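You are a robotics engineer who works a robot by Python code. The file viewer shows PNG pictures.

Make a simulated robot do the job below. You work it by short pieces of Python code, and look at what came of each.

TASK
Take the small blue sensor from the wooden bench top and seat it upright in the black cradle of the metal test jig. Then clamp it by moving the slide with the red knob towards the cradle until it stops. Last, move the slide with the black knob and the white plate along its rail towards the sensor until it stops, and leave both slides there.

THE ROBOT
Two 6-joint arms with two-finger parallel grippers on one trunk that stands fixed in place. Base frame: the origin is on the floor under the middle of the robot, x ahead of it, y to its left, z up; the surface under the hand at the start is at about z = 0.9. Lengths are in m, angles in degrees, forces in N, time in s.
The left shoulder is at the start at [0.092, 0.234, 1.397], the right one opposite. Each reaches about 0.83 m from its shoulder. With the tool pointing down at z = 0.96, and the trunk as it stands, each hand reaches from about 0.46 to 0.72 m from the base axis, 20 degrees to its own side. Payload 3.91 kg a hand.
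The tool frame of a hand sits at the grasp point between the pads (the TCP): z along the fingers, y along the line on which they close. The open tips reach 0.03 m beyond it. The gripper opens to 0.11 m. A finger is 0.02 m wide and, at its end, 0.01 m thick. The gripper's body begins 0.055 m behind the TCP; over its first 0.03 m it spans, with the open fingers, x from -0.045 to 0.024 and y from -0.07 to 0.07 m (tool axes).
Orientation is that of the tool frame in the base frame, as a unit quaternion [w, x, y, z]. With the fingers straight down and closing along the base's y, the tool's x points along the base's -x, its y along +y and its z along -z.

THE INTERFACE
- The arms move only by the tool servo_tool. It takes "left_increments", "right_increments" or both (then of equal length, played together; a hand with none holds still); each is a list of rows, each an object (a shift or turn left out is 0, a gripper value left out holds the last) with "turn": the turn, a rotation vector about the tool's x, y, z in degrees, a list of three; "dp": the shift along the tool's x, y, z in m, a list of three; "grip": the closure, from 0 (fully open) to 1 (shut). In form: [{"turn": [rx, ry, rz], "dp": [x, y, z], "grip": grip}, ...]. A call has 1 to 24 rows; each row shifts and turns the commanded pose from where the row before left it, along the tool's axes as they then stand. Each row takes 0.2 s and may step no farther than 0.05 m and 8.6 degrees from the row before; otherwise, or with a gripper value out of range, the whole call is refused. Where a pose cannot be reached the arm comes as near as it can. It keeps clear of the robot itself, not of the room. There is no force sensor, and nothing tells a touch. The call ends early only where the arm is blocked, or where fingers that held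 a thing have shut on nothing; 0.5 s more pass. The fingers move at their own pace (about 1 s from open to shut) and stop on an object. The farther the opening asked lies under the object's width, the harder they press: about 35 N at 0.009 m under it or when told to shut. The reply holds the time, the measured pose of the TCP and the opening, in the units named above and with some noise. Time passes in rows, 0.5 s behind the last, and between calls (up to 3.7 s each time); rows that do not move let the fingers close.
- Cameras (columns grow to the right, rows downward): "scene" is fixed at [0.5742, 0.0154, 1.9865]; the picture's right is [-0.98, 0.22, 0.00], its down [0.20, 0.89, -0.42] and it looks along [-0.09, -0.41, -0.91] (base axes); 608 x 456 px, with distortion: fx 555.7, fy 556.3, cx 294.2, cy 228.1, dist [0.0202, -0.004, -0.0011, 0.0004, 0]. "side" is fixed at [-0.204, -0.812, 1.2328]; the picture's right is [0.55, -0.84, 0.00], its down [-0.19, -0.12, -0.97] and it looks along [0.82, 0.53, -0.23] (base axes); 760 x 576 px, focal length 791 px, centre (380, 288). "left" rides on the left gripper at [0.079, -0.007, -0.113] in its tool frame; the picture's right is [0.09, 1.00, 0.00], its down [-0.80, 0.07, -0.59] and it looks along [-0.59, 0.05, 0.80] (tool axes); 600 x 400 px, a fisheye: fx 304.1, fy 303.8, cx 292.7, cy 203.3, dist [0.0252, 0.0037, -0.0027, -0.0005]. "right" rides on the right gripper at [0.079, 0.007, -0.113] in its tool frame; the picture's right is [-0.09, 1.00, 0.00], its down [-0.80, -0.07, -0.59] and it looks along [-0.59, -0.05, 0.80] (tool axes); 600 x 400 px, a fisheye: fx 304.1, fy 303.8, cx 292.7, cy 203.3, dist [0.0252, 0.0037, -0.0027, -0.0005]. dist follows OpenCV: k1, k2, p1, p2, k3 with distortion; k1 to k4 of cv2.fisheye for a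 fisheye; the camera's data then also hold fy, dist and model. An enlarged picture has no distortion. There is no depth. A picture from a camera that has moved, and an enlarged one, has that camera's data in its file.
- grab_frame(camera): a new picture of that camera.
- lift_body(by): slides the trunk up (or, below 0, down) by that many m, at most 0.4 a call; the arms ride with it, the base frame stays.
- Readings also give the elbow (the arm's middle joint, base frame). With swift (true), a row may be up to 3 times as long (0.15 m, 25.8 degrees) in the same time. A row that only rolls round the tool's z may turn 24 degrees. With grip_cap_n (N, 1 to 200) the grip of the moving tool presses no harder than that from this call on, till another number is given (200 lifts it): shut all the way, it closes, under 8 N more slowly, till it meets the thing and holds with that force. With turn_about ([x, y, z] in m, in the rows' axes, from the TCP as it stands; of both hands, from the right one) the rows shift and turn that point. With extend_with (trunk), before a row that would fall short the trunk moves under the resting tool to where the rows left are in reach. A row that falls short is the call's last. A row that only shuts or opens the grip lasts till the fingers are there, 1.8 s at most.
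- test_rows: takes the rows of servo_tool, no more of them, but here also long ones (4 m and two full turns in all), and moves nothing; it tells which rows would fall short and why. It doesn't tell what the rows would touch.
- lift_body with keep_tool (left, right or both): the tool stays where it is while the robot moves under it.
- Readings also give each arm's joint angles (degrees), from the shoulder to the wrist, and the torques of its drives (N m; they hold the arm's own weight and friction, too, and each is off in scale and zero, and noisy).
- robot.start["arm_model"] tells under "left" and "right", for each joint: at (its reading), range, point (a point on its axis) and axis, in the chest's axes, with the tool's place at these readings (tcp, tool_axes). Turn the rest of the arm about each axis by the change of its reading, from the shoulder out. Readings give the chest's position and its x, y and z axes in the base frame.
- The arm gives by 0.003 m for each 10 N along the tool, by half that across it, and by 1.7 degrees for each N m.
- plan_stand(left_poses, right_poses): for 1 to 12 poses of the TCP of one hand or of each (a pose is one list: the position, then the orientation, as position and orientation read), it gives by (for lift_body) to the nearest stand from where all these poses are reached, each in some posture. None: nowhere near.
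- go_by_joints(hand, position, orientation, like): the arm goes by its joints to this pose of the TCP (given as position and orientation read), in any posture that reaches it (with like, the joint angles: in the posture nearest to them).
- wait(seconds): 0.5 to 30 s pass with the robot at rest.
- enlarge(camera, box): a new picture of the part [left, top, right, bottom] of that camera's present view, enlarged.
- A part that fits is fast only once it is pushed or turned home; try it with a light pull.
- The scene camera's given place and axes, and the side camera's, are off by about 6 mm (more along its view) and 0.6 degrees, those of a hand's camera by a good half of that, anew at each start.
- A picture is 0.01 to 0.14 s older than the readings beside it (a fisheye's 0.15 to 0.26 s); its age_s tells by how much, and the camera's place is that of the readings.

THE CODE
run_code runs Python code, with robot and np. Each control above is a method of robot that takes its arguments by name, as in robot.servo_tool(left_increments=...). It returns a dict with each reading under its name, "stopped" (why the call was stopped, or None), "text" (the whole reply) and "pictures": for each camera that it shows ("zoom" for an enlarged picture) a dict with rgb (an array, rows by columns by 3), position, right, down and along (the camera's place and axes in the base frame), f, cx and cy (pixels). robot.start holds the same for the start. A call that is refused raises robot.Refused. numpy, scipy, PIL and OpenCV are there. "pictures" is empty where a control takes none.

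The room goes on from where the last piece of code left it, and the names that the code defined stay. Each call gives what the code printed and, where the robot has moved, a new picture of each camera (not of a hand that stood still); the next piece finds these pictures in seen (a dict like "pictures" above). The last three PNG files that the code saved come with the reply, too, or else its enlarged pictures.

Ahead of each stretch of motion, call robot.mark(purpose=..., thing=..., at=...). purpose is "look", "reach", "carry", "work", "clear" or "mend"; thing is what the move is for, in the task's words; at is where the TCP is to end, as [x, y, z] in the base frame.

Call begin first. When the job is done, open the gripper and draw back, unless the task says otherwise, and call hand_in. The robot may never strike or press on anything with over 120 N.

Request:
begin()

```text
The code runs in /workdir/runs/start0.
time_s: 0.0
left_position: [0.6402, 0.2331, 0.9951]
left_orientation: [0.0, 0.001, 1.0, 0.0]
left_finger_gap: 0.1099
left_joint angles: [44.0, 8.8, 0.0, 56.5, 10.5, -99.4, 5.6]
left_joint torques: [17.48, 2.13, 0.38, 3.93, 0.16, 0.01, -0.19]
left_elbow: [0.3479, 0.258, 1.1591]
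right_position: [0.3145, -0.3878, 1.1498]
right_orientation: [-0.001, 0.0, 1.0, 0.0]
right_finger_gap: 0.1101
right_joint angles: [-3.0, 75.6, 0.0, 136.3, -102.3, 98.2, -135.7]
right_joint torques: [4.84, 12.07, -1.28, 1.71, 0.11, -0.01, 0.01]
right_elbow: [0.0887, -0.5724, 1.3057]
trunk travel left (down, up): [-0.887, 0.053]
chest position: [0.0048, -0.0013, 1.3928]
chest axes: [[1.0, 0.0, -0.0037], [0.0, 1.0, 0.0014], [0.0037, -0.0014, 1.0]]
at 0 s; pictures: scene, right, left, side
```

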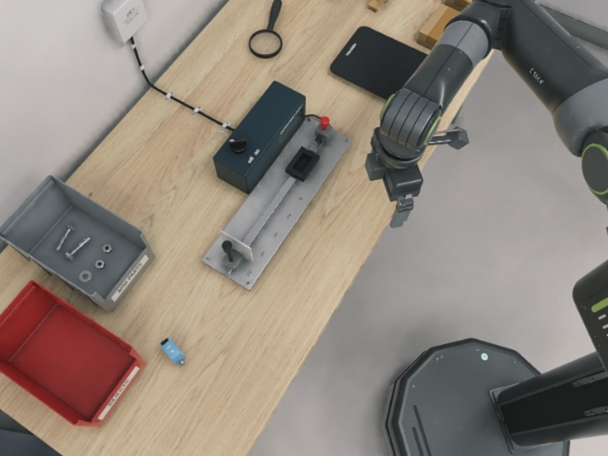

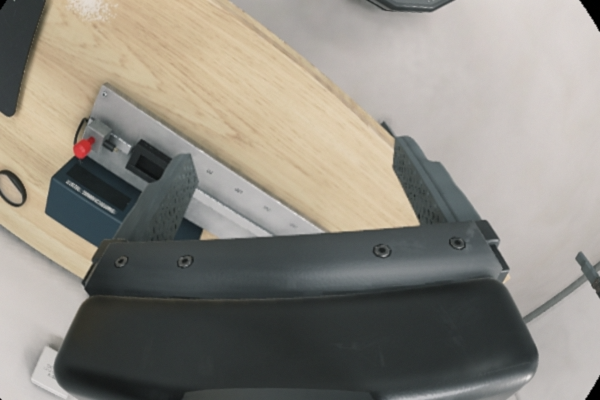

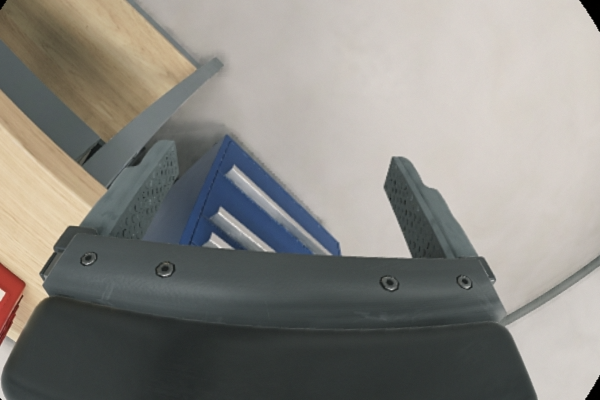

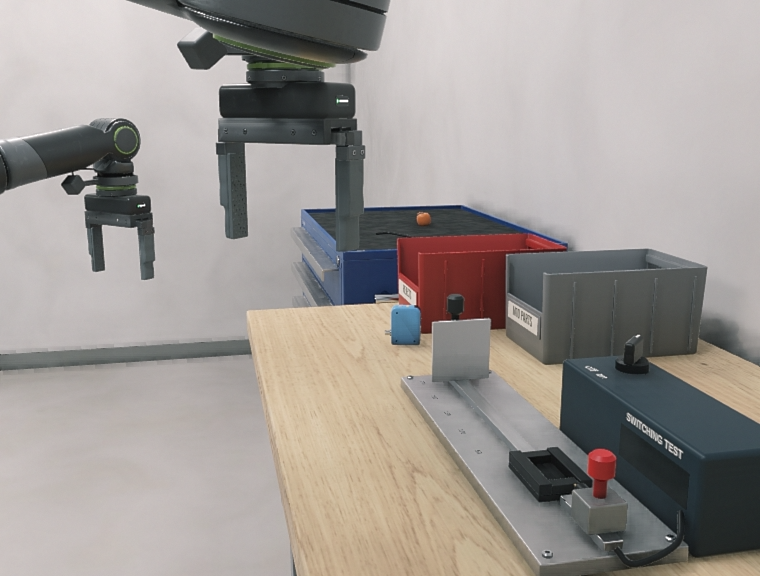

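```python
import cv2, json
from PIL import Image
print({k:(v if k not in('pictures','text') else None) for k,v in robot.start.items()})
for k,p in robot.start['pictures'].items():
    print(k,{a:b for a,b in p.items() if a!='rgb'})
Z={}
def enl(name,cam,box):
    r=robot.enlarge(camera=cam,box=box)
    p=r['pictures']['zoom']; Z[name]=p
    Image.fromarray(p['rgb']).save(name+'.png')
    print(name,p['rgb'].shape,{a:b for a,b in p.items() if a!='rgb'})
    return p
enl('a1','scene',[140,320,210,385]);enl('a2','side',[370,290,450,360]);enl('a3','side',[490,420,670,570])
```

```text
{'stopped': None, 'text': None, 'time_s': 0.0, 'left_position': [0.6402, 0.2331, 0.9951], 'left_orientation': [0.0, 0.001, 1.0, 0.0], 'left_finger_gap': 0.1099, 'left_joint angles': [44.0, 8.8, 0.0, 56.5, 10.5, -99.4, 5.6], 'left_joint torques': [17.48, 2.13, 0.38, 3.93, 0.16, 0.01, -0.19], 'left_elbow': [0.3479, 0.258, 1.1591], 'right_position': [0.3145, -0.3878, 1.1498], 'right_orientation': [-0.001, 0.0, 1.0, 0.0], 'right_finger_gap': 0.1101, 'right_joint angles': [-3.0, 75.6, 0.0, 136.3, -102.3, 98.2, -135.7], 'right_joint torques': [4.84, 12.07, -1.28, 1.71, 0.11, -0.01, 0.01], 'right_elbow': [0.0887, -0.5724, 1.3057], 'trunk travel left (down, up)': [-0.887, 0.053], 'chest position': [0.0048, -0.0013, 1.3928], 'chest axes': [[1.0, 0.0, -0.0037], [0.0, 1.0, 0.0014], [0.0037, -0.0014, 1.0]], 'pictures': None, 'arm_model': {'left': {'at': [44.03, 8.85, 0.0, 56.51, 10.48, -99.41, 5.6], 'range': [[-66.0, 170.0], [-23.0, 147.0], [0.0, 0.0], [2.0, 144.0], [-164.0, 164.0], [-115.0, 115.0], [-172.0, 172.0]], 'point': [[0.0749, 0.1669, 0.0002], [0.0869, 0.2357, 0.0049], [0.1598, 0.2445, -0.0701], [0.3443, 0.2616, -0.2317], [0.439, 0.2559, -0.2353], [0.6324, 0.2369, -0.2019], [0.6328, 0.2368, -0.2569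]], 'axis': [[0.0009, -0.9692, -0.2461], [0.7165, -0.171, 0.6763], [0.0, 0.0, 0.0], [-0.0657, -0.9817, -0.1787], [-0.9808, 0.0965, -0.1697], [-0.098, -0.9952, 0.0007], [-0.0062, 0.0013, 1.0]], 'slides': [False, False, False, False, False, False, False], 'tcp': [0.6336, 0.2366, -0.3919], 'tool_axes': [[-1.0, 0.0004, -0.0062], [0.0004, 1.0, -0.0013], [0.0062, -0.0013, -1.0]]}, 'right': {'at': [-3.03, 75.6, 0.0, 136.32, -102.26, 98.19, -135.71], 'range': [[-66.0, 170.0], [-23.0, 147.0], [0.0, 0.0], [2.0, 144.0], [-164.0, 164.0], [-115.0, 115.0], [-172.0, 172.0]], 'point': [[0.0749, -0.1631, 0.0007], [0.074, -0.2331, 0.0008], [0.0714, -0.3348, -0.0251], [0.0854, -0.5724, -0.0865], [0.1651, -0.5218, -0.0771], [0.3047, -0.3854, -0.0484], [0.305, -0.3855, -0.1034]], 'axis': [[-0.0009, -0.9686, 0.2487], [-0.9988, 0.0132, 0.0475], [0.0, 0.0, 0.0], [0.0428, -0.2476, 0.9679], [0.7075, 0.6915, 0.1456], [-0.6984, 0.7157, -0.0054], [0.006, -0.0017, -1.0]], 'slides': [False, False, False, False, False, False, False], 'tcp': [0.3058, -0.3858, -0.2384], 'tool_axes': [[-1.0, -0.0001, -0.006], [-0.0001, 1.0, -0.0017], [0.006, -0.0017, -1.0]]}}}
scene {'position': array([0.5742, 0.0154, 1.9865]), 'right': array([-0.9754,  0.2206,  0.    ]), 'down': array([ 0.2004,  0.8863, -0.4175]), 'along': array([-0.0921, -0.4073, -0.9087]), 'f': 555.7, 'cx': 294.2, 'cy': 228.1, 'fy': 556.3, 'dist': array([ 0.0202, -0.004 , -0.0011,  0.0004,  0.    ]), 'model': 'radial', 'age_s': 0.116}
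right {'position': array([ 0.2356, -0.382 ,  1.2627]), 'right': array([8.680e-02, 9.962e-01, 4.000e-04]), 'down': array([ 0.8023, -0.0701,  0.5928]), 'along': array([ 0.5906, -0.0512, -0.8053]), 'f': 304.1, 'cx': 292.7, 'cy': 203.3, 'fy': 303.8, 'dist': array([ 0.0252,  0.0037, -0.0027, -0.0005]), 'model': 'fisheye', 'age_s': 0.225}
left {'position': array([0.5626, 0.2278, 1.1097]), 'right': array([-0.088 ,  0.9962,  0.0014]), 'down': array([0.8007, 0.07  , 0.595 ]), 'along': array([ 0.5926,  0.0535, -0.8038]), 'f': 304.1, 'cx': 292.7, 'cy': 203.3, 'fy': 303.8, 'dist': array([ 0.0252,  0.0037, -0.0027, -0.0005]), 'model': 'fisheye', 'age_s': 0.187}
side {'position': array([-0.204 , -0.812 ,  1.2328]), 'right': array([ 0.5461, -0.8377,  0.    ]), 'down': array([-0.19  , -0.1239, -0.9739]), 'along': array([ 0.8159,  0.5319, -0.2268]), 'f': 791.3, 'cx': 380.0, 'cy': 288.0, 'age_s': 0.124}
a1 (454, 608, 3) {'position': array([0.5742, 0.0154, 1.9865]), 'right': array([-0.9754,  0.2206,  0.    ]), 'down': array([ 0.2004,  0.8863, -0.4175]), 'along': array([-0.0921, -0.4073, -0.9087]), 'f': 3891.8, 'cx': 1137.8, 'cy': -642.4, 'age_s': 0.116}
a2 (576, 760, 3) {'position': array([-0.204 , -0.812 ,  1.2328]), 'right': array([ 0.5461, -0.8377,  0.    ]), 'down': array([-0.19  , -0.1239, -0.9739]), 'along': array([ 0.8159,  0.5319, -0.2268]), 'f': 6511.1, 'cx': 133.1, 'cy': -16.5, 'age_s': 0.124}
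a3 (576, 760, 3) {'position': array([-0.204 , -0.812 ,  1.2328]), 'right': array([ 0.5461, -0.8377,  0.    ]), 'down': array([-0.19  , -0.1239, -0.9739]), 'along': array([ 0.8159,  0.5319, -0.2268]), 'f': 3038.5, 'cx': -388.0, 'cy': -506.9, 'age_s': 0.124}
at 0 s; pictures: a1.png, a2.png, a3.png
```

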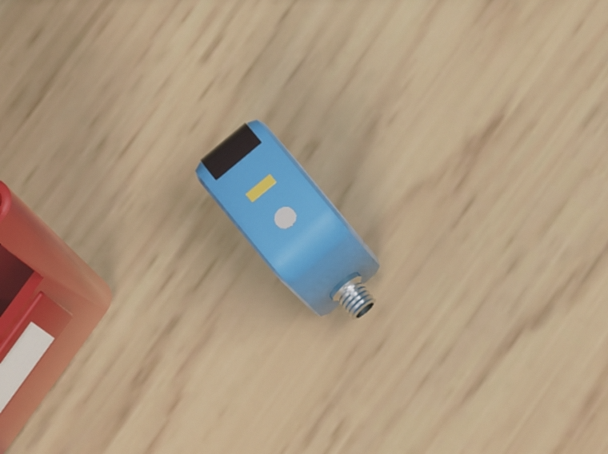

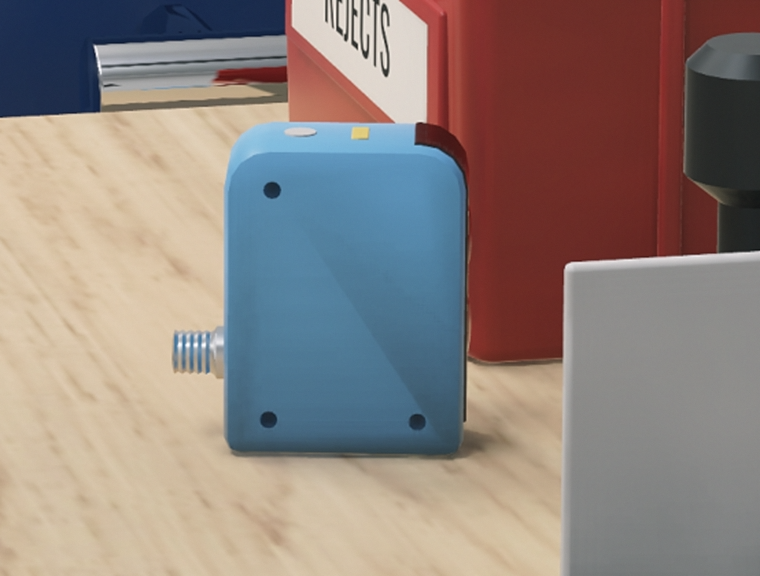

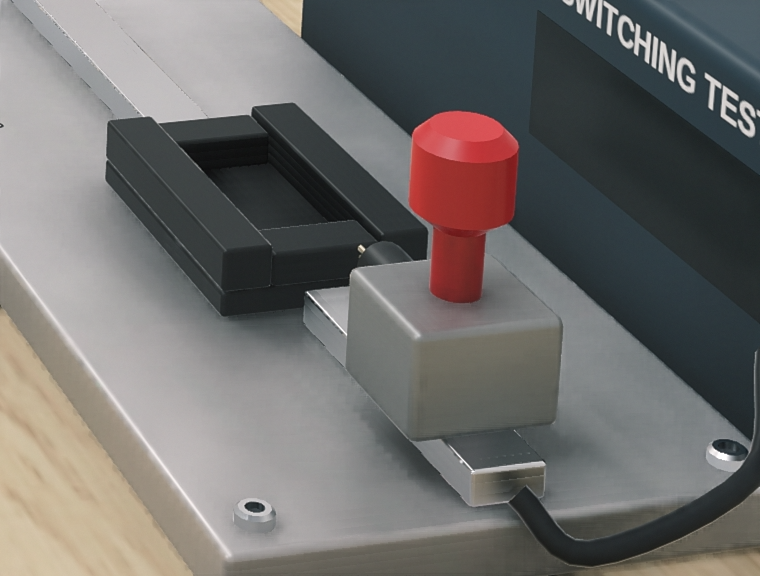

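```python
enl('b1','scene',[275,110,365,185]);enl('b2','scene',[190,220,290,295]);enl('b3','side',[390,280,530,410])
```

```text
b1 (454, 608, 3) {'position': array([0.5742, 0.0154, 1.9865]), 'right': array([-0.9754,  0.2206,  0.    ]), 'down': array([ 0.2004,  0.8863, -0.4175]), 'along': array([-0.0921, -0.4073, -0.9087]), 'f': 3376.4, 'cx': 147.4, 'cy': 715.6, 'age_s': 0.116}
b2 (454, 608, 3) {'position': array([0.5742, 0.0154, 1.9865]), 'right': array([-0.9754,  0.2206,  0.    ]), 'down': array([ 0.2004,  0.8863, -0.4175]), 'along': array([-0.0921, -0.4073, -0.9087]), 'f': 3369.0, 'cx': 632.5, 'cy': 48.9, 'age_s': 0.116}
b3 (576, 760, 3) {'position': array([-0.204 , -0.812 ,  1.2328]), 'right': array([ 0.5461, -0.8377,  0.    ]), 'down': array([-0.19  , -0.1239, -0.9739]), 'along': array([ 0.8159,  0.5319, -0.2268]), 'f': 3506.0, 'cx': 25.5, 'cy': 35.4, 'age_s': 0.124}
at 0 s; pictures: b1.png, b2.png, b3.png
```

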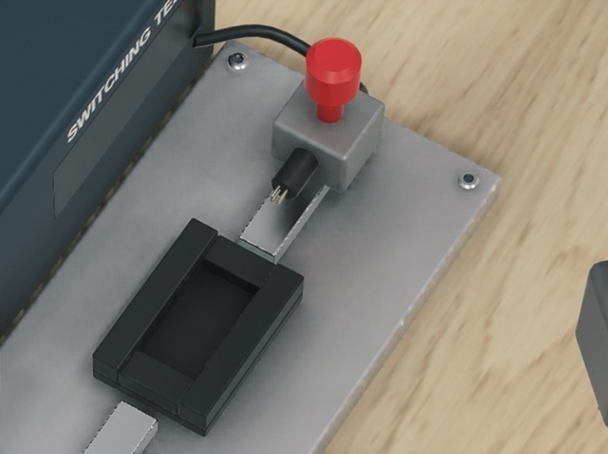

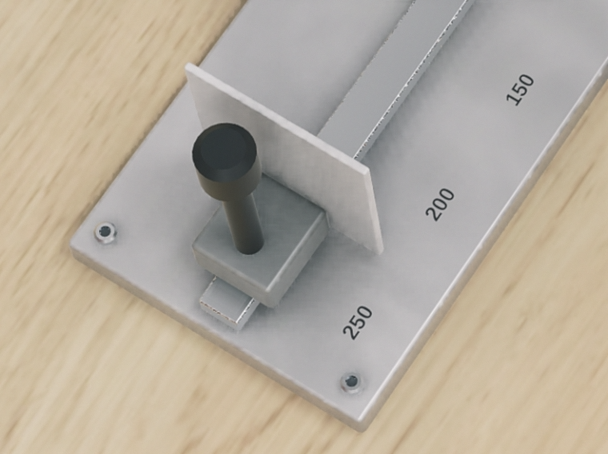

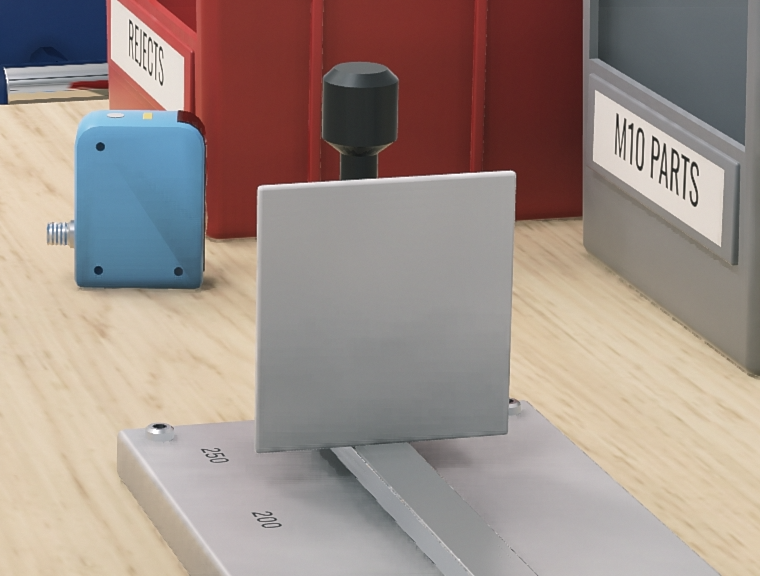

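```python
enl('c1','right',[60,90,210,200]);enl('c2','scene',[170,70,390,300]);enl('c3','side',[380,280,760,576])
```

```text
c1 (600, 600, 3) {'position': array([ 0.2356, -0.382 ,  1.2627]), 'right': array([8.680e-02, 9.962e-01, 4.000e-04]), 'down': array([ 0.8023, -0.0701,  0.5928]), 'along': array([ 0.5906, -0.0512, -0.8053]), 'f': 837.8, 'cx': 833.0, 'cy': 507.6, 'age_s': 0.225}
c2 (454, 608, 3) {'position': array([0.5742, 0.0154, 1.9865]), 'right': array([-0.9754,  0.2206,  0.    ]), 'down': array([ 0.2004,  0.8863, -0.4175]), 'along': array([-0.0921, -0.4073, -0.9087]), 'f': 1101.1, 'cx': 332.0, 'cy': 312.0, 'age_s': 0.116}
c3 (576, 760, 3) {'position': array([-0.204 , -0.812 ,  1.2328]), 'right': array([ 0.5461, -0.8377,  0.    ]), 'down': array([-0.19  , -0.1239, -0.9739]), 'along': array([ 0.8159,  0.5319, -0.2268]), 'f': 1539.8, 'cx': 20.5, 'cy': 15.6, 'age_s': 0.124}
at 0 s; pictures: c1.png, c2.png, c3.png
```

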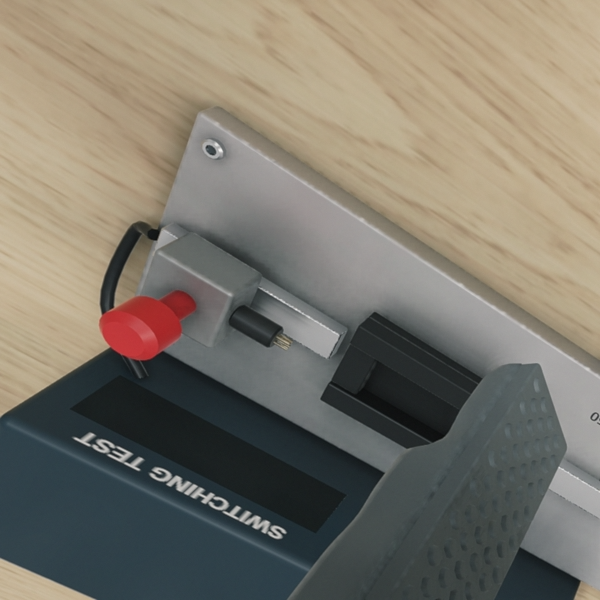

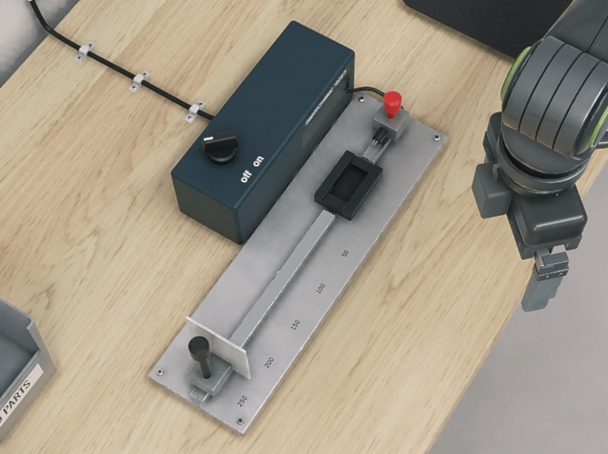

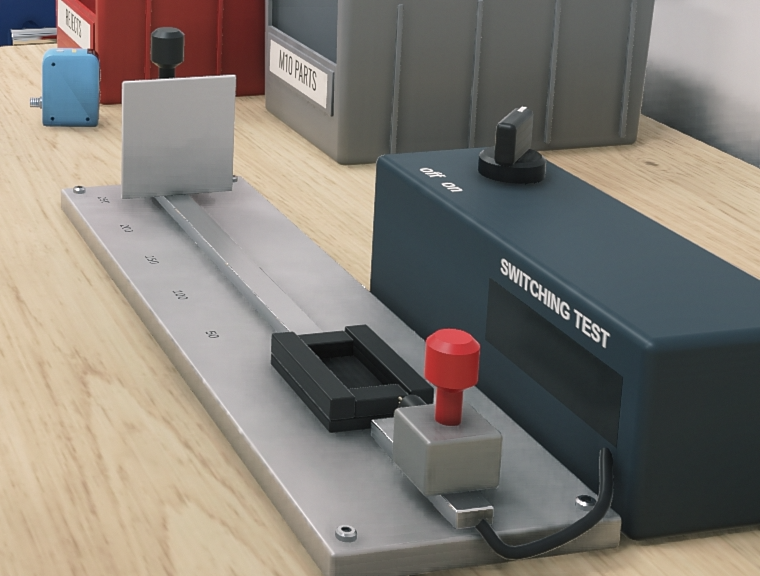

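```python
np.set_printoptions(precision=4,suppress=True)
def ray(p,uv):
    u,v=uv
    f=p['f'];fy=p.get('fy',f)
    K=np.array([[f,0,p['cx']],[0,fy,p['cy']],[0,0,1.]])
    m=p.get('model')
    pt=np.array([[[u,v]]],float)
    if m=='fisheye': x,y=cv2.fisheye.undistortPoints(pt,K,np.array(p['dist'],float))[0,0]
    elif m=='radial': x,y=cv2.undistortPoints(pt,K,np.array(p['dist'],float))[0,0]
    else: x,y=(u-p['cx'])/f,(v-p['cy'])/fy
    d=np.array(p['right'])*x+np.array(p['down'])*y+np.array(p['along'])
    return np.array(p['position']),d/np.linalg.norm(d)
def tri(*obs):
    A=np.zeros((3,3));b=np.zeros(3);R=[]
    for p,uv in obs:
        if isinstance(p,str):p=Z[p]
        o,d=ray(p,uv);M=np.eye(3)-np.outer(d,d);A+=M;b+=M@o;R.append((o,M))
    X=np.linalg.solve(A,b)
    return X,np.array([np.linalg.norm(M@(X-o)) for o,M in R])
def onz(p,uv,z):
    if isinstance(p,str):p=Z[p]
    o,d=ray(p,uv);return o+d*(z-o[2])/d[2]
def proj(p,X):
    if isinstance(p,str):p=Z[p]
    X=np.atleast_2d(X)-p['position']
    c=np.stack([X@p['right'],X@p['down'],X@p['along']],1)
    f=p['f'];fy=p.get('fy',f)
    K=np.array([[f,0,p['cx']],[0,fy,p['cy']],[0,0,1.]])
    m=p.get('model')
    if m=='fisheye': return cv2.fisheye.projectPoints(c[None],np.zeros(3),np.zeros(3),K,np.array(p['dist'],float))[0][0]
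    d=np.array(p['dist'],float) if m=='radial' else np.zeros(5)
    return cv2.projectPoints(c,np.zeros(3),np.zeros(3),K,d)[0][:,0]
OBS={
'sens dot':[('a1',(285.5,217)),('a2',(300,131.5))],
'sens yel':[('a1',(261,187.5)),('a2',(360,133))],
'sens conn':[('a1',(364,309)),('a2',(173,352))],
'red top':[('b1',(333,59)),('a3',(465,126)),('c1',(127,333))],
'screwA':[('b1',(468,180)),('a3',(254,506)),('c1',(211,149))],
'screwB':[('b1',(237,60)),('a3',(727,447))],
'screwC':[('b2',(351,381)),('b3',(160,427))],
'screwD':[('b2',(105,231)),('b3',(512,401))],
'black top':[('b2',(224,150)),('b3',(360,68))],
'cr1':[('b1',(304,277)),('a3',(222,253)),('c1',(372,319))],
'cr2':[('b1',(194,218)),('a3',(426,231)),('c1',(321,398))],
'cr3':[('b1',(93,354)),('a3',(294,103))],
'cr4':[('b1',(206,418)),('a3',(107,121))],
'pl1':[('b2',(188,66)),('b3',(515,172))],
'pl2':[('b2',(367,170)),('b3',(258,186))],
}
for k,o in OBS.items(): print(k,*tri(*o))
```

```text
sens dot [ 0.7389 -0.244   0.9533] [0.0105 0.0105]
sens yel [ 0.7442 -0.2531  0.9533] [0.0106 0.0106]
sens conn [ 0.7278 -0.225   0.9128] [0.0105 0.0105]
red top [ 0.3465 -0.6585  0.9805] [0.014  0.0068 0.008 ]
screwA [ 0.2969 -0.6378  0.9183] [0.0134 0.0067 0.007 ]
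screwB [ 0.3688 -0.7104  0.9216] [0.011 0.011]
screwC [ 0.5786 -0.3571  0.9161] [0.0102 0.0102]
screwD [ 0.6509 -0.4275  0.9166] [0.0103 0.0103]
black top [ 0.6026 -0.403   1.0184] [0.0104 0.0104]
cr1 [ 0.3687 -0.6012  0.9287] [0.0157 0.006  0.0101]
cr2 [ 0.4023 -0.6358  0.9298] [0.0142 0.0075 0.007 ]
cr3 [ 0.4503 -0.5904  0.9327] [0.0108 0.0108]
cr4 [ 0.4164 -0.5571  0.9322] [0.0101 0.0101]
pl1 [ 0.6101 -0.445   0.9947] [0.0102 0.0102]
pl2 [ 0.56   -0.3968  0.9948] [0.0104 0.0104]
at 0 s; pictures: none, as the robot has not moved
```

```python
enl('d1','side',[205,130,375,260]);enl('d2','side',[70,200,180,290]);enl('d3','scene',[355,150,445,235])
```

```text
d1 (576, 760, 3) {'position': array([-0.204 , -0.812 ,  1.2328]), 'right': array([ 0.5461, -0.8377,  0.    ]), 'down': array([-0.19  , -0.1239, -0.9739]), 'along': array([ 0.8159,  0.5319, -0.2268]), 'f': 3506.0, 'cx': 778.8, 'cy': 700.1, 'age_s': 0.124}
d2 (576, 760, 3) {'position': array([-0.204 , -0.812 ,  1.2328]), 'right': array([ 0.5461, -0.8377,  0.    ]), 'down': array([-0.19  , -0.1239, -0.9739]), 'along': array([ 0.8159,  0.5319, -0.2268]), 'f': 5064.2, 'cx': 2012.0, 'cy': 563.2, 'age_s': 0.124}
d3 (454, 608, 3) {'position': array([0.5742, 0.0154, 1.9865]), 'right': array([-0.9754,  0.2206,  0.    ]), 'down': array([ 0.2004,  0.8863, -0.4175]), 'along': array([-0.0921, -0.4073, -0.9087]), 'f': 2975.7, 'cx': -261.9, 'cy': 417.2, 'age_s': 0.116}
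at 0 s; pictures: d1.png, d2.png, d3.png
```

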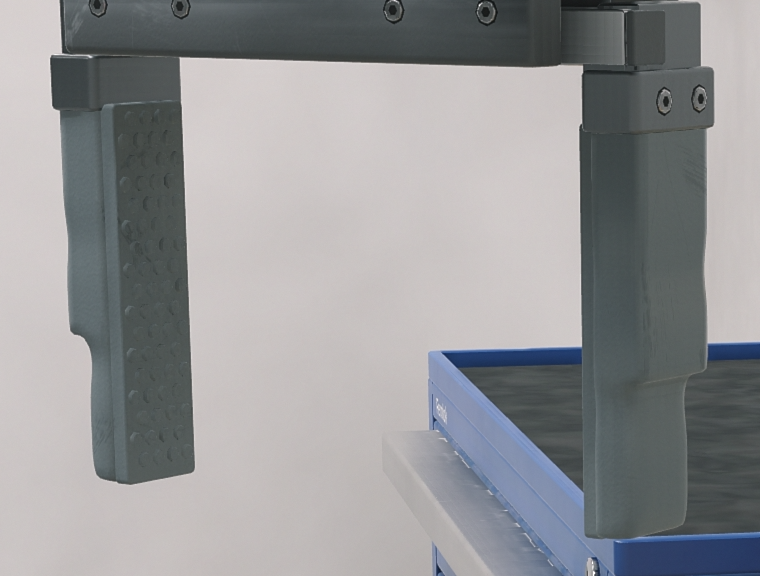

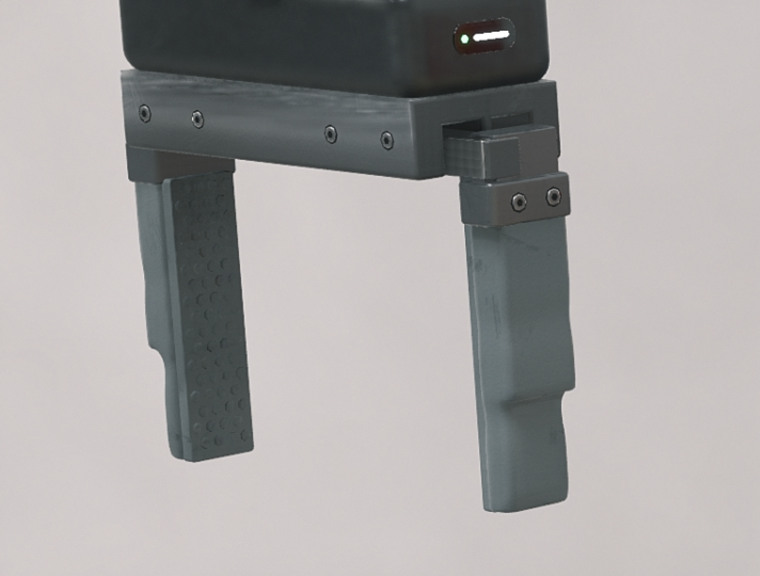

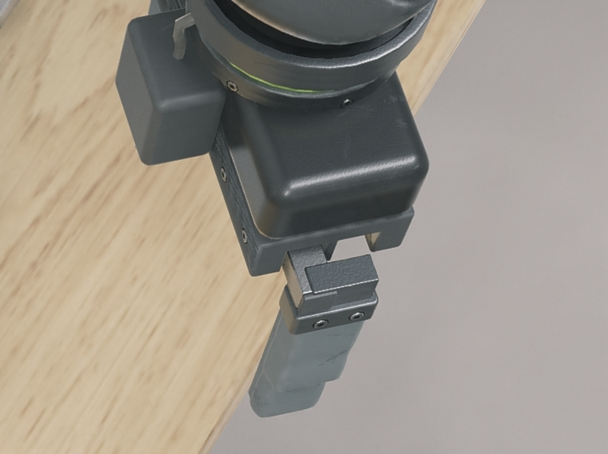

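```python
from scipy.spatial.transform import Rotation as Rot
def q2R(q): return Rot.from_quat([q[1],q[2],q[3],q[0]]).as_matrix()
def R2q(R):
    x,y,z,w=Rot.from_matrix(R).as_quat();return [float(w),float(x),float(y),float(z)]
S=robot.start
for h,ims in(('right',['d1','d3','c1']),('left',['d2'])):
    P=np.array(S[h+'_position']);R=q2R(S[h+'_orientation'])
    for im in ims:
        for sy in(1,-1):
            for sx in (1,-1):
                print(im,sx,sy,proj(im,P+R@np.array([sx*.01,sy*.055,.03])),proj(im,P+R@np.array([sx*.01,sy*.065,.03])))
enl('e1','right',[140,130,220,210]);enl('e2','right',[370,110,450,190]);enl('e3','right',[190,140,340,250])
```

```text
d1 1 1 [[154.7569 468.4396]] [[117.5773 463.9984]]
d1 -1 1 [[222.8798 455.2258]] [[186.0414 450.9839]]
d1 1 -1 [[604.7229 522.188 ]] [[649.7633 527.5681]]
d1 -1 -1 [[667.7003 506.4471]] [[712.1227 511.5624]]
d3 1 1 [[319.1046 414.6095]] [[328.504  442.3559]]
d3 -1 1 [[259.2559 427.1793]] [[268.4161 455.0325]]
d3 1 -1 [[220.7693 124.3317]] [[212.2654  99.2286]]
d3 -1 -1 [[163.4314 135.8111]] [[155.1453 110.6161]]
c1 1 1 [[1133.4023  327.5824]] [[1189.0715  323.1323]]
c1 -1 1 [[1120.6565  421.8341]] [[1172.2785  417.9977]]
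c1 1 -1 [[544.7287 374.6395]] [[493.2764 378.7525]]
c1 -1 -1 [[573.2551 462.5155]] [[525.2774 466.0811]]
d2 1 1 [[233.2306 432.983 ]] [[208.5465 428.7792]]
d2 -1 1 [[296.1319 420.2516]] [[271.4973 416.149 ]]
d2 1 -1 [[518.4663 481.559 ]] [[545.7117 486.199 ]]
d2 -1 -1 [[580.6225 467.6294]] [[607.7801 472.1521]]
e1 (600, 600, 3) {'position': array([ 0.2356, -0.382 ,  1.2627]), 'right': array([0.0868, 0.9962, 0.0004]), 'down': array([ 0.8023, -0.0701,  0.5928]), 'along': array([ 0.5906, -0.0512, -0.8053]), 'f': 1921.2, 'cx': 1067.6, 'cy': 533.3, 'age_s': 0.225}
e2 (600, 600, 3) {'position': array([ 0.2356, -0.382 ,  1.2627]), 'right': array([0.0868, 0.9962, 0.0004]), 'down': array([ 0.8023, -0.0701,  0.5928]), 'along': array([ 0.5906, -0.0512, -0.8053]), 'f': 1854.9, 'cx': -481.7, 'cy': 662.4, 'age_s': 0.225}
e3 (600, 600, 3) {'position': array([ 0.2356, -0.382 ,  1.2627]), 'right': array([0.0868, 0.9962, 0.0004]), 'down': array([ 0.8023, -0.0701,  0.5928]), 'along': array([ 0.5906, -0.0512, -0.8053]), 'f': 1166.8, 'cx': 414.2, 'cy': 333.9, 'age_s': 0.225}
at 0 s; pictures: e1.png, e2.png, e3.png
```

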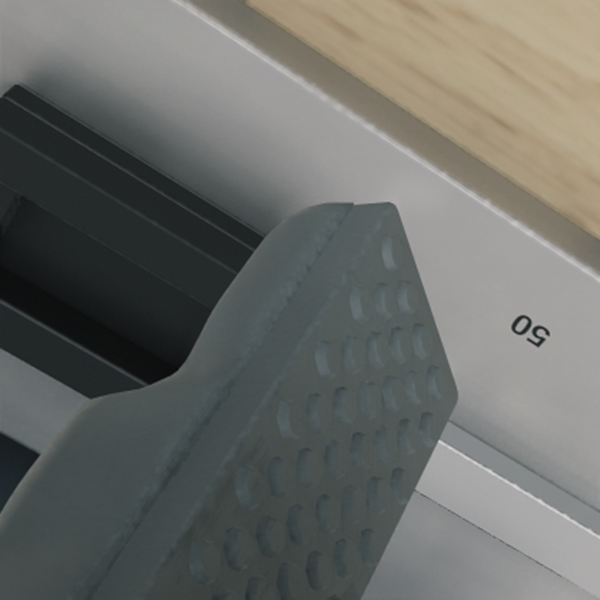

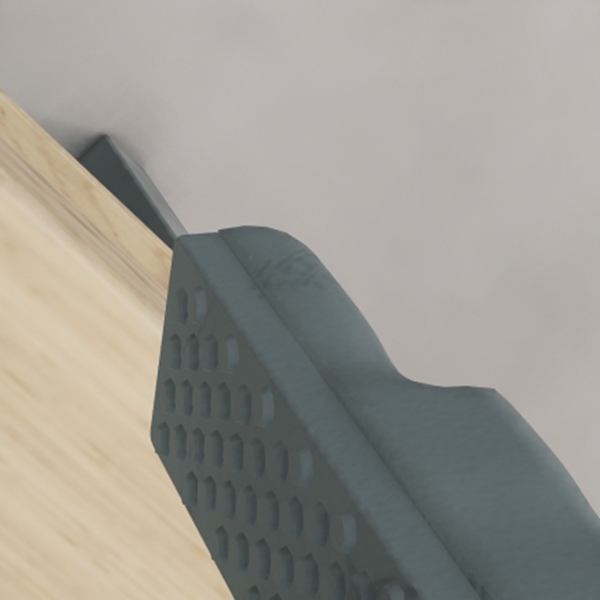

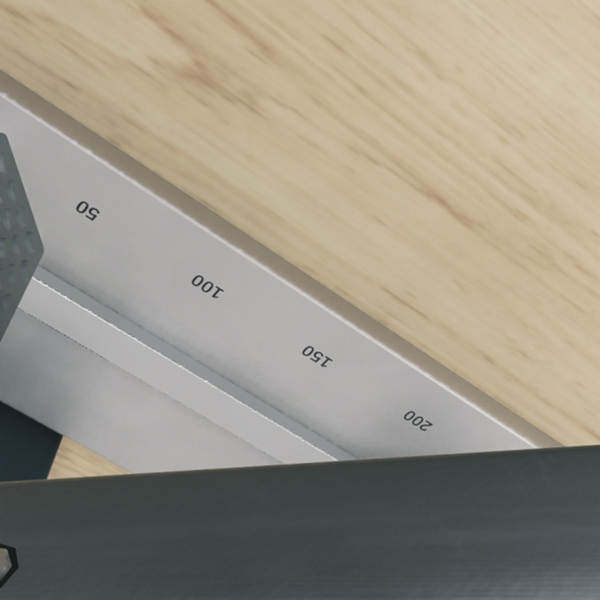

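```python
from scipy.optimize import least_squares
CAM={}
for n in ['a1','b1','b2','c2','d3']:CAM[n]='scene'
for n in ['a2','a3','b3','c3','d1','d2']:CAM[n]='side'
for n in ['c1','e1','e2','e3']:CAM[n]='right'
OBS.update({'l50':[('e3',(88,210)),('c3',(212,335)),('c2',(345,253))],
'l100':[('e3',(208,286)),('c3',(180,295)),('c2',(320.5,288.5))],
'l150':[('e3',(317,357)),('c3',(152,259)),('b2',(520,89))],
'l200':[('e3',(417,420)),('b3',(266,520)),('b2',(440,204))],
'l250':[('b3',(215,455)),('b2',(358,322))]})
PR=(np.array(S['right_position']),q2R(S['right_orientation']));PL=(np.array(S['left_position']),q2R(S['left_orientation']))
KN=[('d1',PR,1,.055,(129,484)),('d1',PR,-1,.055,(194,471)),('d1',PR,1,-.055,(584,536)),
('d2',PL,1,.055,(192,462)),('d2',PL,-1,.055,(254,449)),('d2',PL,1,-.055,(485,510)),
('d3',PR,-1,.055,(249,393)),
('e1',PR,1,-.055,(394,203)),('e1',PR,-1,-.055,(458,398)),('e2',PR,1,.055,(175,237)),('e2',PR,-1,.055,(150,440))]
def corr(p,x):
    R=np.stack([p['right'],p['down'],p['along']],1)
    q=dict(p);q['position']=p['position']+R@x[:3]
    R2=R@Rot.from_rotvec(x[3:6]).as_matrix()
    q['right'],q['down'],q['along']=R2.T
    return q
OFF={c:np.zeros(6) for c in('scene','side','right')}
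def C(n): return corr(Z[n],OFF[CAM[n]])
def bundle():
    names=list(OBS);X0=np.array([tri(*[(C(n),uv) for n,uv in OBS[k]])[0] for k in names])
    cams=list(OFF)
    def res(v,show=False):
        off={c:v[6*i:6*i+6] for i,c in enumerate(cams)};g=v[18:21];X=v[21:].reshape(-1,3)
        P={n:corr(Z[n],off[CAM[n]]) for n in CAM}
        r=[]
        for c in cams:
            s=.55 if c=='right' else 1
            r+=list(off[c]/(s*np.array([.005,.005,.009,.008,.008,.008])))
        r+=list(g/.0005)
        def e(n,uv,Xp,sig):
            d=(proj(P[n],Xp)[0]-uv);m=((Xp-P[n]['position'])@P[n]['along'])/P[n]['f']
            return d*m/np.hypot(sig,m*1.0),d*m*1000
        for k,Xp in zip(names,X):
            for n,uv in OBS[k]:
                a,b=e(n,uv,Xp,.0008 if k[:2] in('cr','pl') else .0003);r+=list(a)
                if show:print(k,n,Xp,b.round(1))
        for n,(Pp,R),sx,y,uv in KN:
            a,b=e(n,uv,Pp+R@np.array([sx*(.01+g[0]),y+np.sign(y)*g[1],.03+g[2]]),.0003 if CAM[n]=='right' else .0008);r+=list(a)
            if show:print('finger',n,b.round(1))
        D=dict(zip(names,X))
        for grp in (['screwA','screwB','screwC','screwD'],['l50','l100','l150','l200','l250']):
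            z=np.array([D[k][2] for k in grp]);r+=list((z-z.mean())/.0003)
        return np.array(r)
    v0=np.concatenate([np.concatenate([OFF[c] for c in cams]),np.zeros(3),X0.ravel()])
    s=least_squares(res,v0,x_scale=.001,loss='soft_l1',f_scale=2)
    for i,c in enumerate(cams):OFF[c]=s.x[6*i:6*i+6];print(c,OFF[c][:3],np.degrees(OFF[c][3:]))
    print(s.x[18:21],s.cost);res(s.x,True)
    return dict(zip(names,s.x[21:].reshape(-1,3)))
PT=bundle()
```

```text
scene [0.0013 0.     0.0068] [-0.6922  0.2378  0.1655]
side [-0.0007  0.0023 -0.0016] [0.3655 0.4441 0.2236]
right [ 0.0019  0.0021 -0.0012] [-0.1947 -0.3137 -0.1877]
[-0.0003  0.0007  0.    ] 25.45746016653167
sens dot a1 [ 0.7407 -0.2406  0.9542] [0. 0.]
sens dot a2 [ 0.7407 -0.2406  0.9542] [ 0. -0.]
sens yel a1 [ 0.7459 -0.2498  0.9541] [0.1 0.1]
sens yel a2 [ 0.7459 -0.2498  0.9541] [ 0.1 -0. ]
sens conn a1 [ 0.7301 -0.2211  0.9138] [0.1 0.1]
sens conn a2 [ 0.7301 -0.2211  0.9138] [ 0.1 -0. ]
red top b1 [ 0.3475 -0.655   0.9788] [ 0.2 -0.2]
red top a3 [ 0.3475 -0.655   0.9788] [-0.3  0.4]
red top c1 [ 0.3475 -0.655   0.9788] [-0.2  1.4]
screwA b1 [ 0.298  -0.6341  0.9153] [-0.2 -0.3]
screwA a3 [ 0.298  -0.6341  0.9153] [0.1 0.2]
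screwA c1 [ 0.298  -0.6341  0.9153] [ 0.7 -0.3]
screwB b1 [ 0.369  -0.7047  0.9151] [0.1 0.2]
screwB a3 [ 0.369  -0.7047  0.9151] [ 0.1 -0.1]
screwC b2 [ 0.581  -0.3517  0.9151] [ 0.1 -0. ]
screwC b3 [ 0.581  -0.3517  0.9151] [ 0.  -0.1]
screwD b2 [ 0.6521 -0.4232  0.915 ] [-0.4 -0.6]
screwD b3 [ 0.6521 -0.4232  0.915 ] [-0.5 -0. ]
black top b2 [ 0.6041 -0.3989  1.0171] [0. 0.]
black top b3 [ 0.6041 -0.3989  1.0171] [ 0. -0.]
cr1 b1 [ 0.3701 -0.598   0.9268] [0.2 1.7]
cr1 a3 [ 0.3701 -0.598   0.9268] [-0.6  0.5]
cr1 c1 [ 0.3701 -0.598   0.9268] [-3.6  1.6]
cr2 b1 [ 0.4033 -0.6324  0.9279] [-0.2  0.2]
cr2 a3 [ 0.4033 -0.6324  0.9279] [ 0.1 -0.2]
cr2 c1 [ 0.4033 -0.6324  0.9279] [-0.2 -0.4]
cr3 b1 [ 0.4514 -0.5848  0.9281] [0.1 0.2]
cr3 a3 [ 0.4514 -0.5848  0.9281] [ 0.2 -0.1]
cr4 b1 [ 0.4181 -0.5509  0.9279] [-0.1 -0.1]
cr4 a3 [ 0.4181 -0.5509  0.9279] [-0.1  0. ]
pl1 b2 [ 0.6112 -0.4409  0.9928] [-0.2 -0.3]
pl1 b3 [ 0.6112 -0.4409  0.9928] [-0.3  0.1]
pl2 b2 [ 0.5619 -0.392   0.9935] [0.2 0.2]
pl2 b3 [ 0.5619 -0.392   0.9935] [ 0.3 -0.1]
l50 e3 [ 0.4335 -0.5138  0.9127] [-0.  -0.2]
l50 c3 [ 0.4335 -0.5138  0.9127] [ 0.2 -0.3]
l50 c2 [ 0.4335 -0.5138  0.9127] [-0.1  0.7]
l100 e3 [ 0.4687 -0.4783  0.9127] [-0.1 -0. ]
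l100 c3 [ 0.4687 -0.4783  0.9127] [ 0.  -0.1]
l100 c2 [ 0.4687 -0.4783  0.9127] [-0.   0.5]
l150 e3 [ 0.5042 -0.4431  0.9128] [-0.1 -0.2]
l150 c3 [ 0.5042 -0.4431  0.9128] [-0.   0.2]
l150 b2 [ 0.5042 -0.4431  0.9128] [-0.2  0.1]
l200 e3 [ 0.5394 -0.4077  0.9126] [0.1 0. ]
l200 b3 [ 0.5394 -0.4077  0.9126] [ 0.1 -0.1]
l200 b2 [ 0.5394 -0.4077  0.9126] [0.1 0. ]
l250 b3 [ 0.5749 -0.3724  0.9127] [-0.1 -0. ]
l250 b2 [ 0.5749 -0.3724  0.9127] [-0.  -0.1]
finger d1 [ 0.1 -0.4]
finger d1 [ 0.3 -0.4]
finger d1 [ 0.2 -0.5]
finger d2 [0.3 0.3]
finger d2 [0.1 0.4]
finger d2 [-0.5  0.2]
finger d3 [-0.5 -0.5]
finger e1 [ 0.  -0.2]
finger e1 [ 0.  -0.2]
finger e2 [0.1 0.1]
finger e2 [-0.   0.1]
at 0 s; pictures: none, as the robot has not moved
```

```python
def enl2(name,cam,box,gamma=1):
    r=robot.enlarge(camera=cam,box=box);p=r['pictures']['zoom'];Z[name]=p;CAM[name]=cam
    Image.fromarray((255*(p['rgb']/255.)**gamma).astype(np.uint8)).save(name+'.png');return p
enl2('f1','scene',[275,140,330,188],.45);enl2('f2','side',[500,435,610,515],.45);enl2('f3','right',[95,120,175,195],.45)
U=np.array([1,1,0])/2**.5;V=np.array([-1,1,0])/2**.5;EZ=np.array([0,0,1.])
C0=np.array([.4108,-.5915,0])
def J(X):return np.array([(X-C0)@U,(X-C0)@V,X[2]])
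for k in PT:print(k,J(PT[k]))
```

```text
sens dot [0.4814 0.0148 0.9542]
sens yel [0.4786 0.0047 0.9541]
sens conn [0.4876 0.0362 0.9138]
red top [-0.0896 -0.0001  0.9788]
screwA [-0.1099  0.0496  0.9153]
screwB [-0.1096 -0.0505  0.9151]
screwC [0.2899 0.0492 0.9151]
screwD [ 0.2896 -0.0516  0.915 ]
black top [ 0.2728 -0.0005  1.0171]
cr1 [-0.0334  0.0242  0.9268]
cr2 [-0.0342 -0.0237  0.9279]
cr3 [ 0.0334 -0.024   0.9281]
cr4 [0.0339 0.0236 0.9279]
pl1 [ 0.2482 -0.0352  0.9928]
pl2 [0.248  0.0342 0.9935]
l50 [0.0709 0.0389 0.9127]
l100 [0.121  0.0391 0.9127]
l150 [0.171  0.0389 0.9128]
l200 [0.2209 0.0391 0.9126]
l250 [0.2709 0.0389 0.9127]
at 0 s; pictures: f1.png, f2.png, f3.png
```

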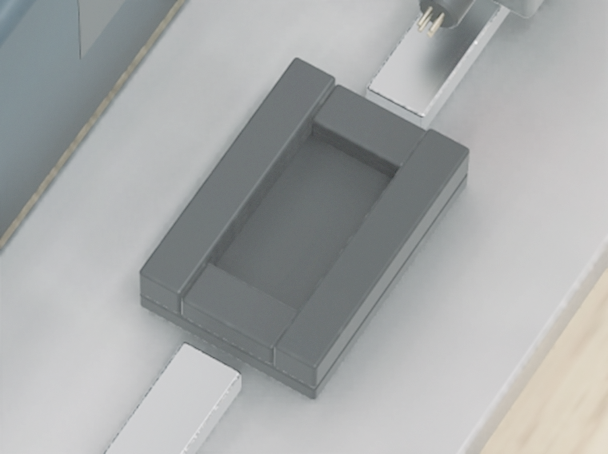

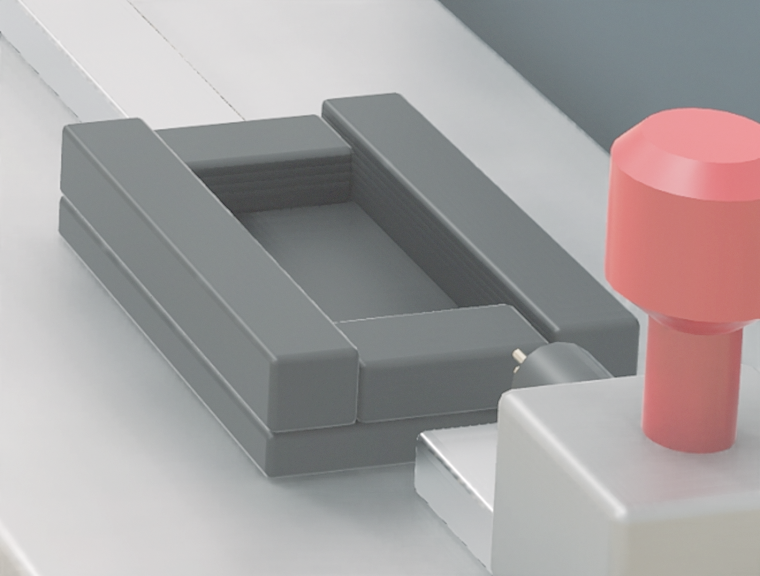

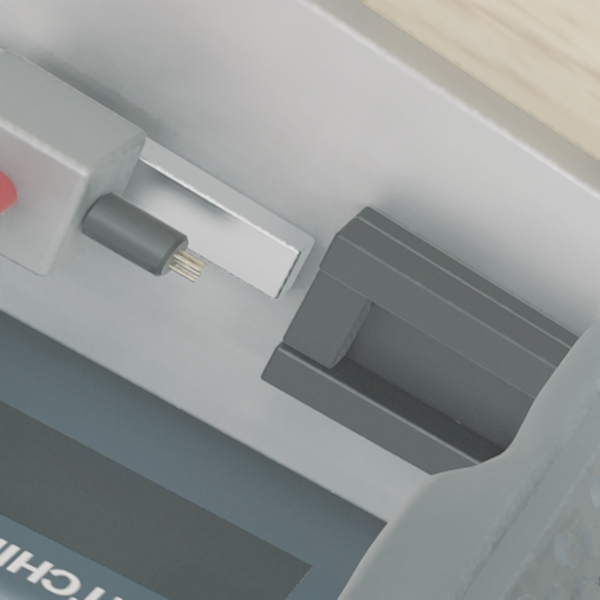

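```python
OBS['cr1']=[('f1',(469,149)),('f2',(272,358)),('f3',(335,233))]
OBS['cr2']=[('f1',(297,57)),('f2',(637,320)),('f3',(261,378))]
OBS['cr3']=[('f1',(139,272)),('f2',(400,93))]
OBS['cr4']=[('f1',(316,368)),('f2',(63,125))]
OBS['cr5']=[('f1',(430,128)),('f2',(357,349)),('f3',(319,267))]
OBS['cr6']=[('f1',(335,78)),('f2',(556,328)),('f3',(278,346))]
OBS['cr7']=[('f1',(180,293)),('f2',(323,100))]
OBS['cr8']=[('f1',(275,347)),('f2',(140,118))]
import io,contextlib
with contextlib.redirect_stdout(io.StringIO()): PT=bundle()
print(OFF)
for k in PT:print(k,PT[k],J(PT[k]))
for nm,o in {'endwall near':[('f1',(314,120)),('f2',(508,304)),('f3',(332,367))],'endwall far':[('f1',(209,263)),('f2',(350,149))],'pin':[('f1',(428,33)),('f2',(516,353)),('f3',(202,272))],'rail end':[('f1',(425,117)),('f2',(418,432)),('f3',(300,250))],'blk':[('b1',(346,160)),('a3',(351,269)),('f3',(84,178))],'blk2':[('b1',(384,105)),('a3',(418,337))]}.items():
    X,e=tri(*[(C(n),uv) for n,uv in o]);print(nm,J(X),e)
for z in(.917,.918,.919):print('floor',J(onz(C('f2'),(352,202),z)))
print('rail2',J(onz(C('f1'),(186,343),.9185)),J(onz(C('f1'),(241,373),.9185)))
print('sensor')
for uv in[(246,124),(262,142),(216,180),(201,161),(269,174),(277,183),(253,202),(246,193),(258,120),(195,170)]:print(uv,onz(C('a1'),uv,.953))
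for uv in[(380,268),(322,316)]:print(uv,onz(C('a1'),uv,.902))
for uv in[(228,455),(461,457)]:print(uv,onz(C('a2'),uv,.9005))
for nm,o in {'box1':[('c2',(235,210)),('c3',(379,157))],'box2':[('c2',(354,53)),('c3',(648,345))],'sw':[('c2',(208,139)),('c3',(523,108))]}.items():
    X,e=tri(*[(C(n),uv) for n,uv in o]);print(nm,J(X),e)
```

```text
{'scene': array([ 0.0014,  0.0001,  0.0066, -0.0119,  0.0041,  0.0027]), 'side': array([-0.0006,  0.0022, -0.0016,  0.0064,  0.0077,  0.0037]), 'right': array([ 0.0019,  0.0021, -0.0011, -0.0037, -0.0053, -0.0025])}
sens dot [ 0.7408 -0.2406  0.9543] [0.4814 0.0148 0.9543]
sens yel [ 0.746  -0.2497  0.9541] [0.4787 0.0047 0.9541]
sens conn [ 0.7301 -0.2211  0.9138] [0.4877 0.0361 0.9138]
red top [ 0.3477 -0.655   0.9789] [-0.0895 -0.0002  0.9789]
screwA [ 0.2981 -0.6341  0.9154] [-0.1098  0.0496  0.9154]
screwB [ 0.3691 -0.7048  0.9152] [-0.1096 -0.0506  0.9152]
screwC [ 0.581  -0.3517  0.9152] [0.2899 0.0492 0.9152]
screwD [ 0.6522 -0.4232  0.9151] [ 0.2896 -0.0517  0.9151]
black top [ 0.6041 -0.3989  1.0172] [ 0.2729 -0.0005  1.0172]
cr1 [ 0.3702 -0.5994  0.9285] [-0.0343  0.0231  0.9285]
cr2 [ 0.4037 -0.6325  0.9283] [-0.034  -0.024   0.9283]
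cr3 [ 0.452  -0.5848  0.9279] [ 0.0339 -0.0244  0.9279]
cr4 [ 0.4183 -0.5512  0.9281] [0.0338 0.0232 0.9281]
pl1 [ 0.6112 -0.4409  0.9929] [ 0.2482 -0.0352  0.9929]
pl2 [ 0.562  -0.392   0.9936] [0.248  0.0342 0.9936]
l50 [ 0.4335 -0.5138  0.9127] [0.071  0.0389 0.9127]
l100 [ 0.4688 -0.4783  0.9127] [0.121  0.0391 0.9127]
l150 [ 0.5043 -0.4431  0.9129] [0.171  0.0389 0.9129]
l200 [ 0.5394 -0.4077  0.9127] [0.2209 0.039  0.9127]
l250 [ 0.5749 -0.3724  0.9127] [0.2709 0.0389 0.9127]
cr5 [ 0.3779 -0.6068  0.9284] [-0.0341  0.0125  0.9284]
cr6 [ 0.3962 -0.625   0.9282] [-0.034  -0.0134  0.9282]
cr7 [ 0.4441 -0.5771  0.9281] [ 0.0337 -0.0134  0.9281]
cr8 [ 0.4261 -0.5587  0.928 ] [0.0341 0.0124 0.928 ]
endwall near [-0.0228 -0.0124  0.9262] [0.0002 0.0001 0.0002]
endwall far [ 0.0226 -0.0124  0.9263] [0.0002 0.0002]
pin [-0.052   0.0007  0.9356] [0.0001 0.0004 0.0004]
rail end [-0.0406  0.0074  0.9202] [0.0001 0.0001 0.0001]
blk [-0.0758  0.0146  0.9444] [0.0006 0.0007 0.0011]
blk2 [-0.1041  0.0146  0.9437] [0. 0.]
floor [ 0.026  -0.0145  0.917 ]
floor [ 0.0241 -0.0136  0.918 ]
floor [ 0.0221 -0.0126  0.919 ]
rail2 [ 0.0394 -0.0083  0.9185] [0.0394 0.0066 0.9185]
sensor
(246, 124) [ 0.7478 -0.2679  0.953 ]
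(262, 142) [ 0.7443 -0.2621  0.953 ]
(216, 180) [ 0.7575 -0.2548  0.953 ]
(201, 161) [ 0.7607 -0.2607  0.953 ]
(269, 174) [ 0.7437 -0.2533  0.953 ]
(277, 183) [ 0.7419 -0.2504  0.953 ]
(253, 202) [ 0.7488 -0.2469  0.953 ]
(246, 193) [ 0.7502 -0.2497  0.953 ]
(258, 120) [ 0.7445 -0.2682  0.953 ]
(195, 170) [ 0.7626 -0.2587  0.953 ]
(380, 268) [ 0.726 -0.234  0.902]
(322, 316) [ 0.7433 -0.2246  0.902 ]
(228, 455) [ 0.7195 -0.239   0.9005]
(461, 457) [ 0.7402 -0.2739  0.9005]
box1 [ 0.1183 -0.0672  0.981 ] [0.0003 0.0003]
box2 [-0.1165 -0.0664  0.9812] [0. 0.]
sw [ 0.0783 -0.1244  1.0153] [0.0002 0.0002]
at 0 s; pictures: none, as the robot has not moved
```

```python
C0=C0-0.0004*V
def Rtool(yaw,tilt=0):
    # yaw: heading of tool x; tilt>0 leans the wrist towards tool +x
    x=np.array([np.cos(np.radians(yaw)),np.sin(np.radians(yaw)),0]);z=-EZ;y=np.cross(z,x)
    return np.stack([x,y,z],1)@Rot.from_euler('y',-tilt,degrees=True).as_matrix()
print(Rtool(119,20))
SC=np.array([.745,-.248,0])
for tilt in(0,5,10,15,20,25,30):
    poses=[list(SC+EZ*.95)+R2q(Rtool(119,tilt)),list(SC+EZ*1.02)+R2q(Rtool(119,tilt)),list(C0+EZ*.968)+R2q(Rtool(225,tilt)),list(C0+EZ*1.03)+R2q(Rtool(225,tilt)),list(C0-.0895*U+EZ*.982)+R2q(Rtool(225,0)),list(C0+.273*U+EZ*1.02)+R2q(Rtool(225,0))]
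    poses=[[float(a) for a in p] for p in poses]
    print(tilt,robot.plan_stand(right_poses=poses)['text'])
    print('   ',[robot.plan_stand(right_poses=[p]).get('by') for p in poses])
# bench edge
for uv in[(248,456),(390,222),(490,55)]:print(onz(corr(S['pictures']['scene'],OFF['scene']),uv,.9))
print(onz(corr(S['pictures']['side'],OFF['side']),(247,311),.9))
```

```text
[[-0.4556  0.8746  0.1658]
 [ 0.8219  0.4848 -0.2991]
 [-0.342   0.     -0.9397]]
0 by: None
    [None, None, -0.1, 0.0, -0.1, 0.0]
5 by: None
    [None, None, -0.1, 0.0, -0.1, 0.0]
10 by: None
    [None, None, -0.1, -0.1, -0.1, 0.0]
15 by: None
    [None, None, -0.1, -0.1, -0.1, 0.0]
20 by: None
    [None, None, -0.1, -0.1, -0.1, 0.0]
25 by: None
    [None, None, -0.2, -0.1, -0.1, 0.0]
30 by: None
    [None, None, -0.2, -0.1, -0.1, 0.0]
[ 0.643  -0.0373  0.9   ]
[ 0.2587 -0.423   0.9   ]
[-0.1119 -0.8004  0.9   ]
[0.7595 0.072  0.9   ]
at 0 s; pictures: scene, side
```

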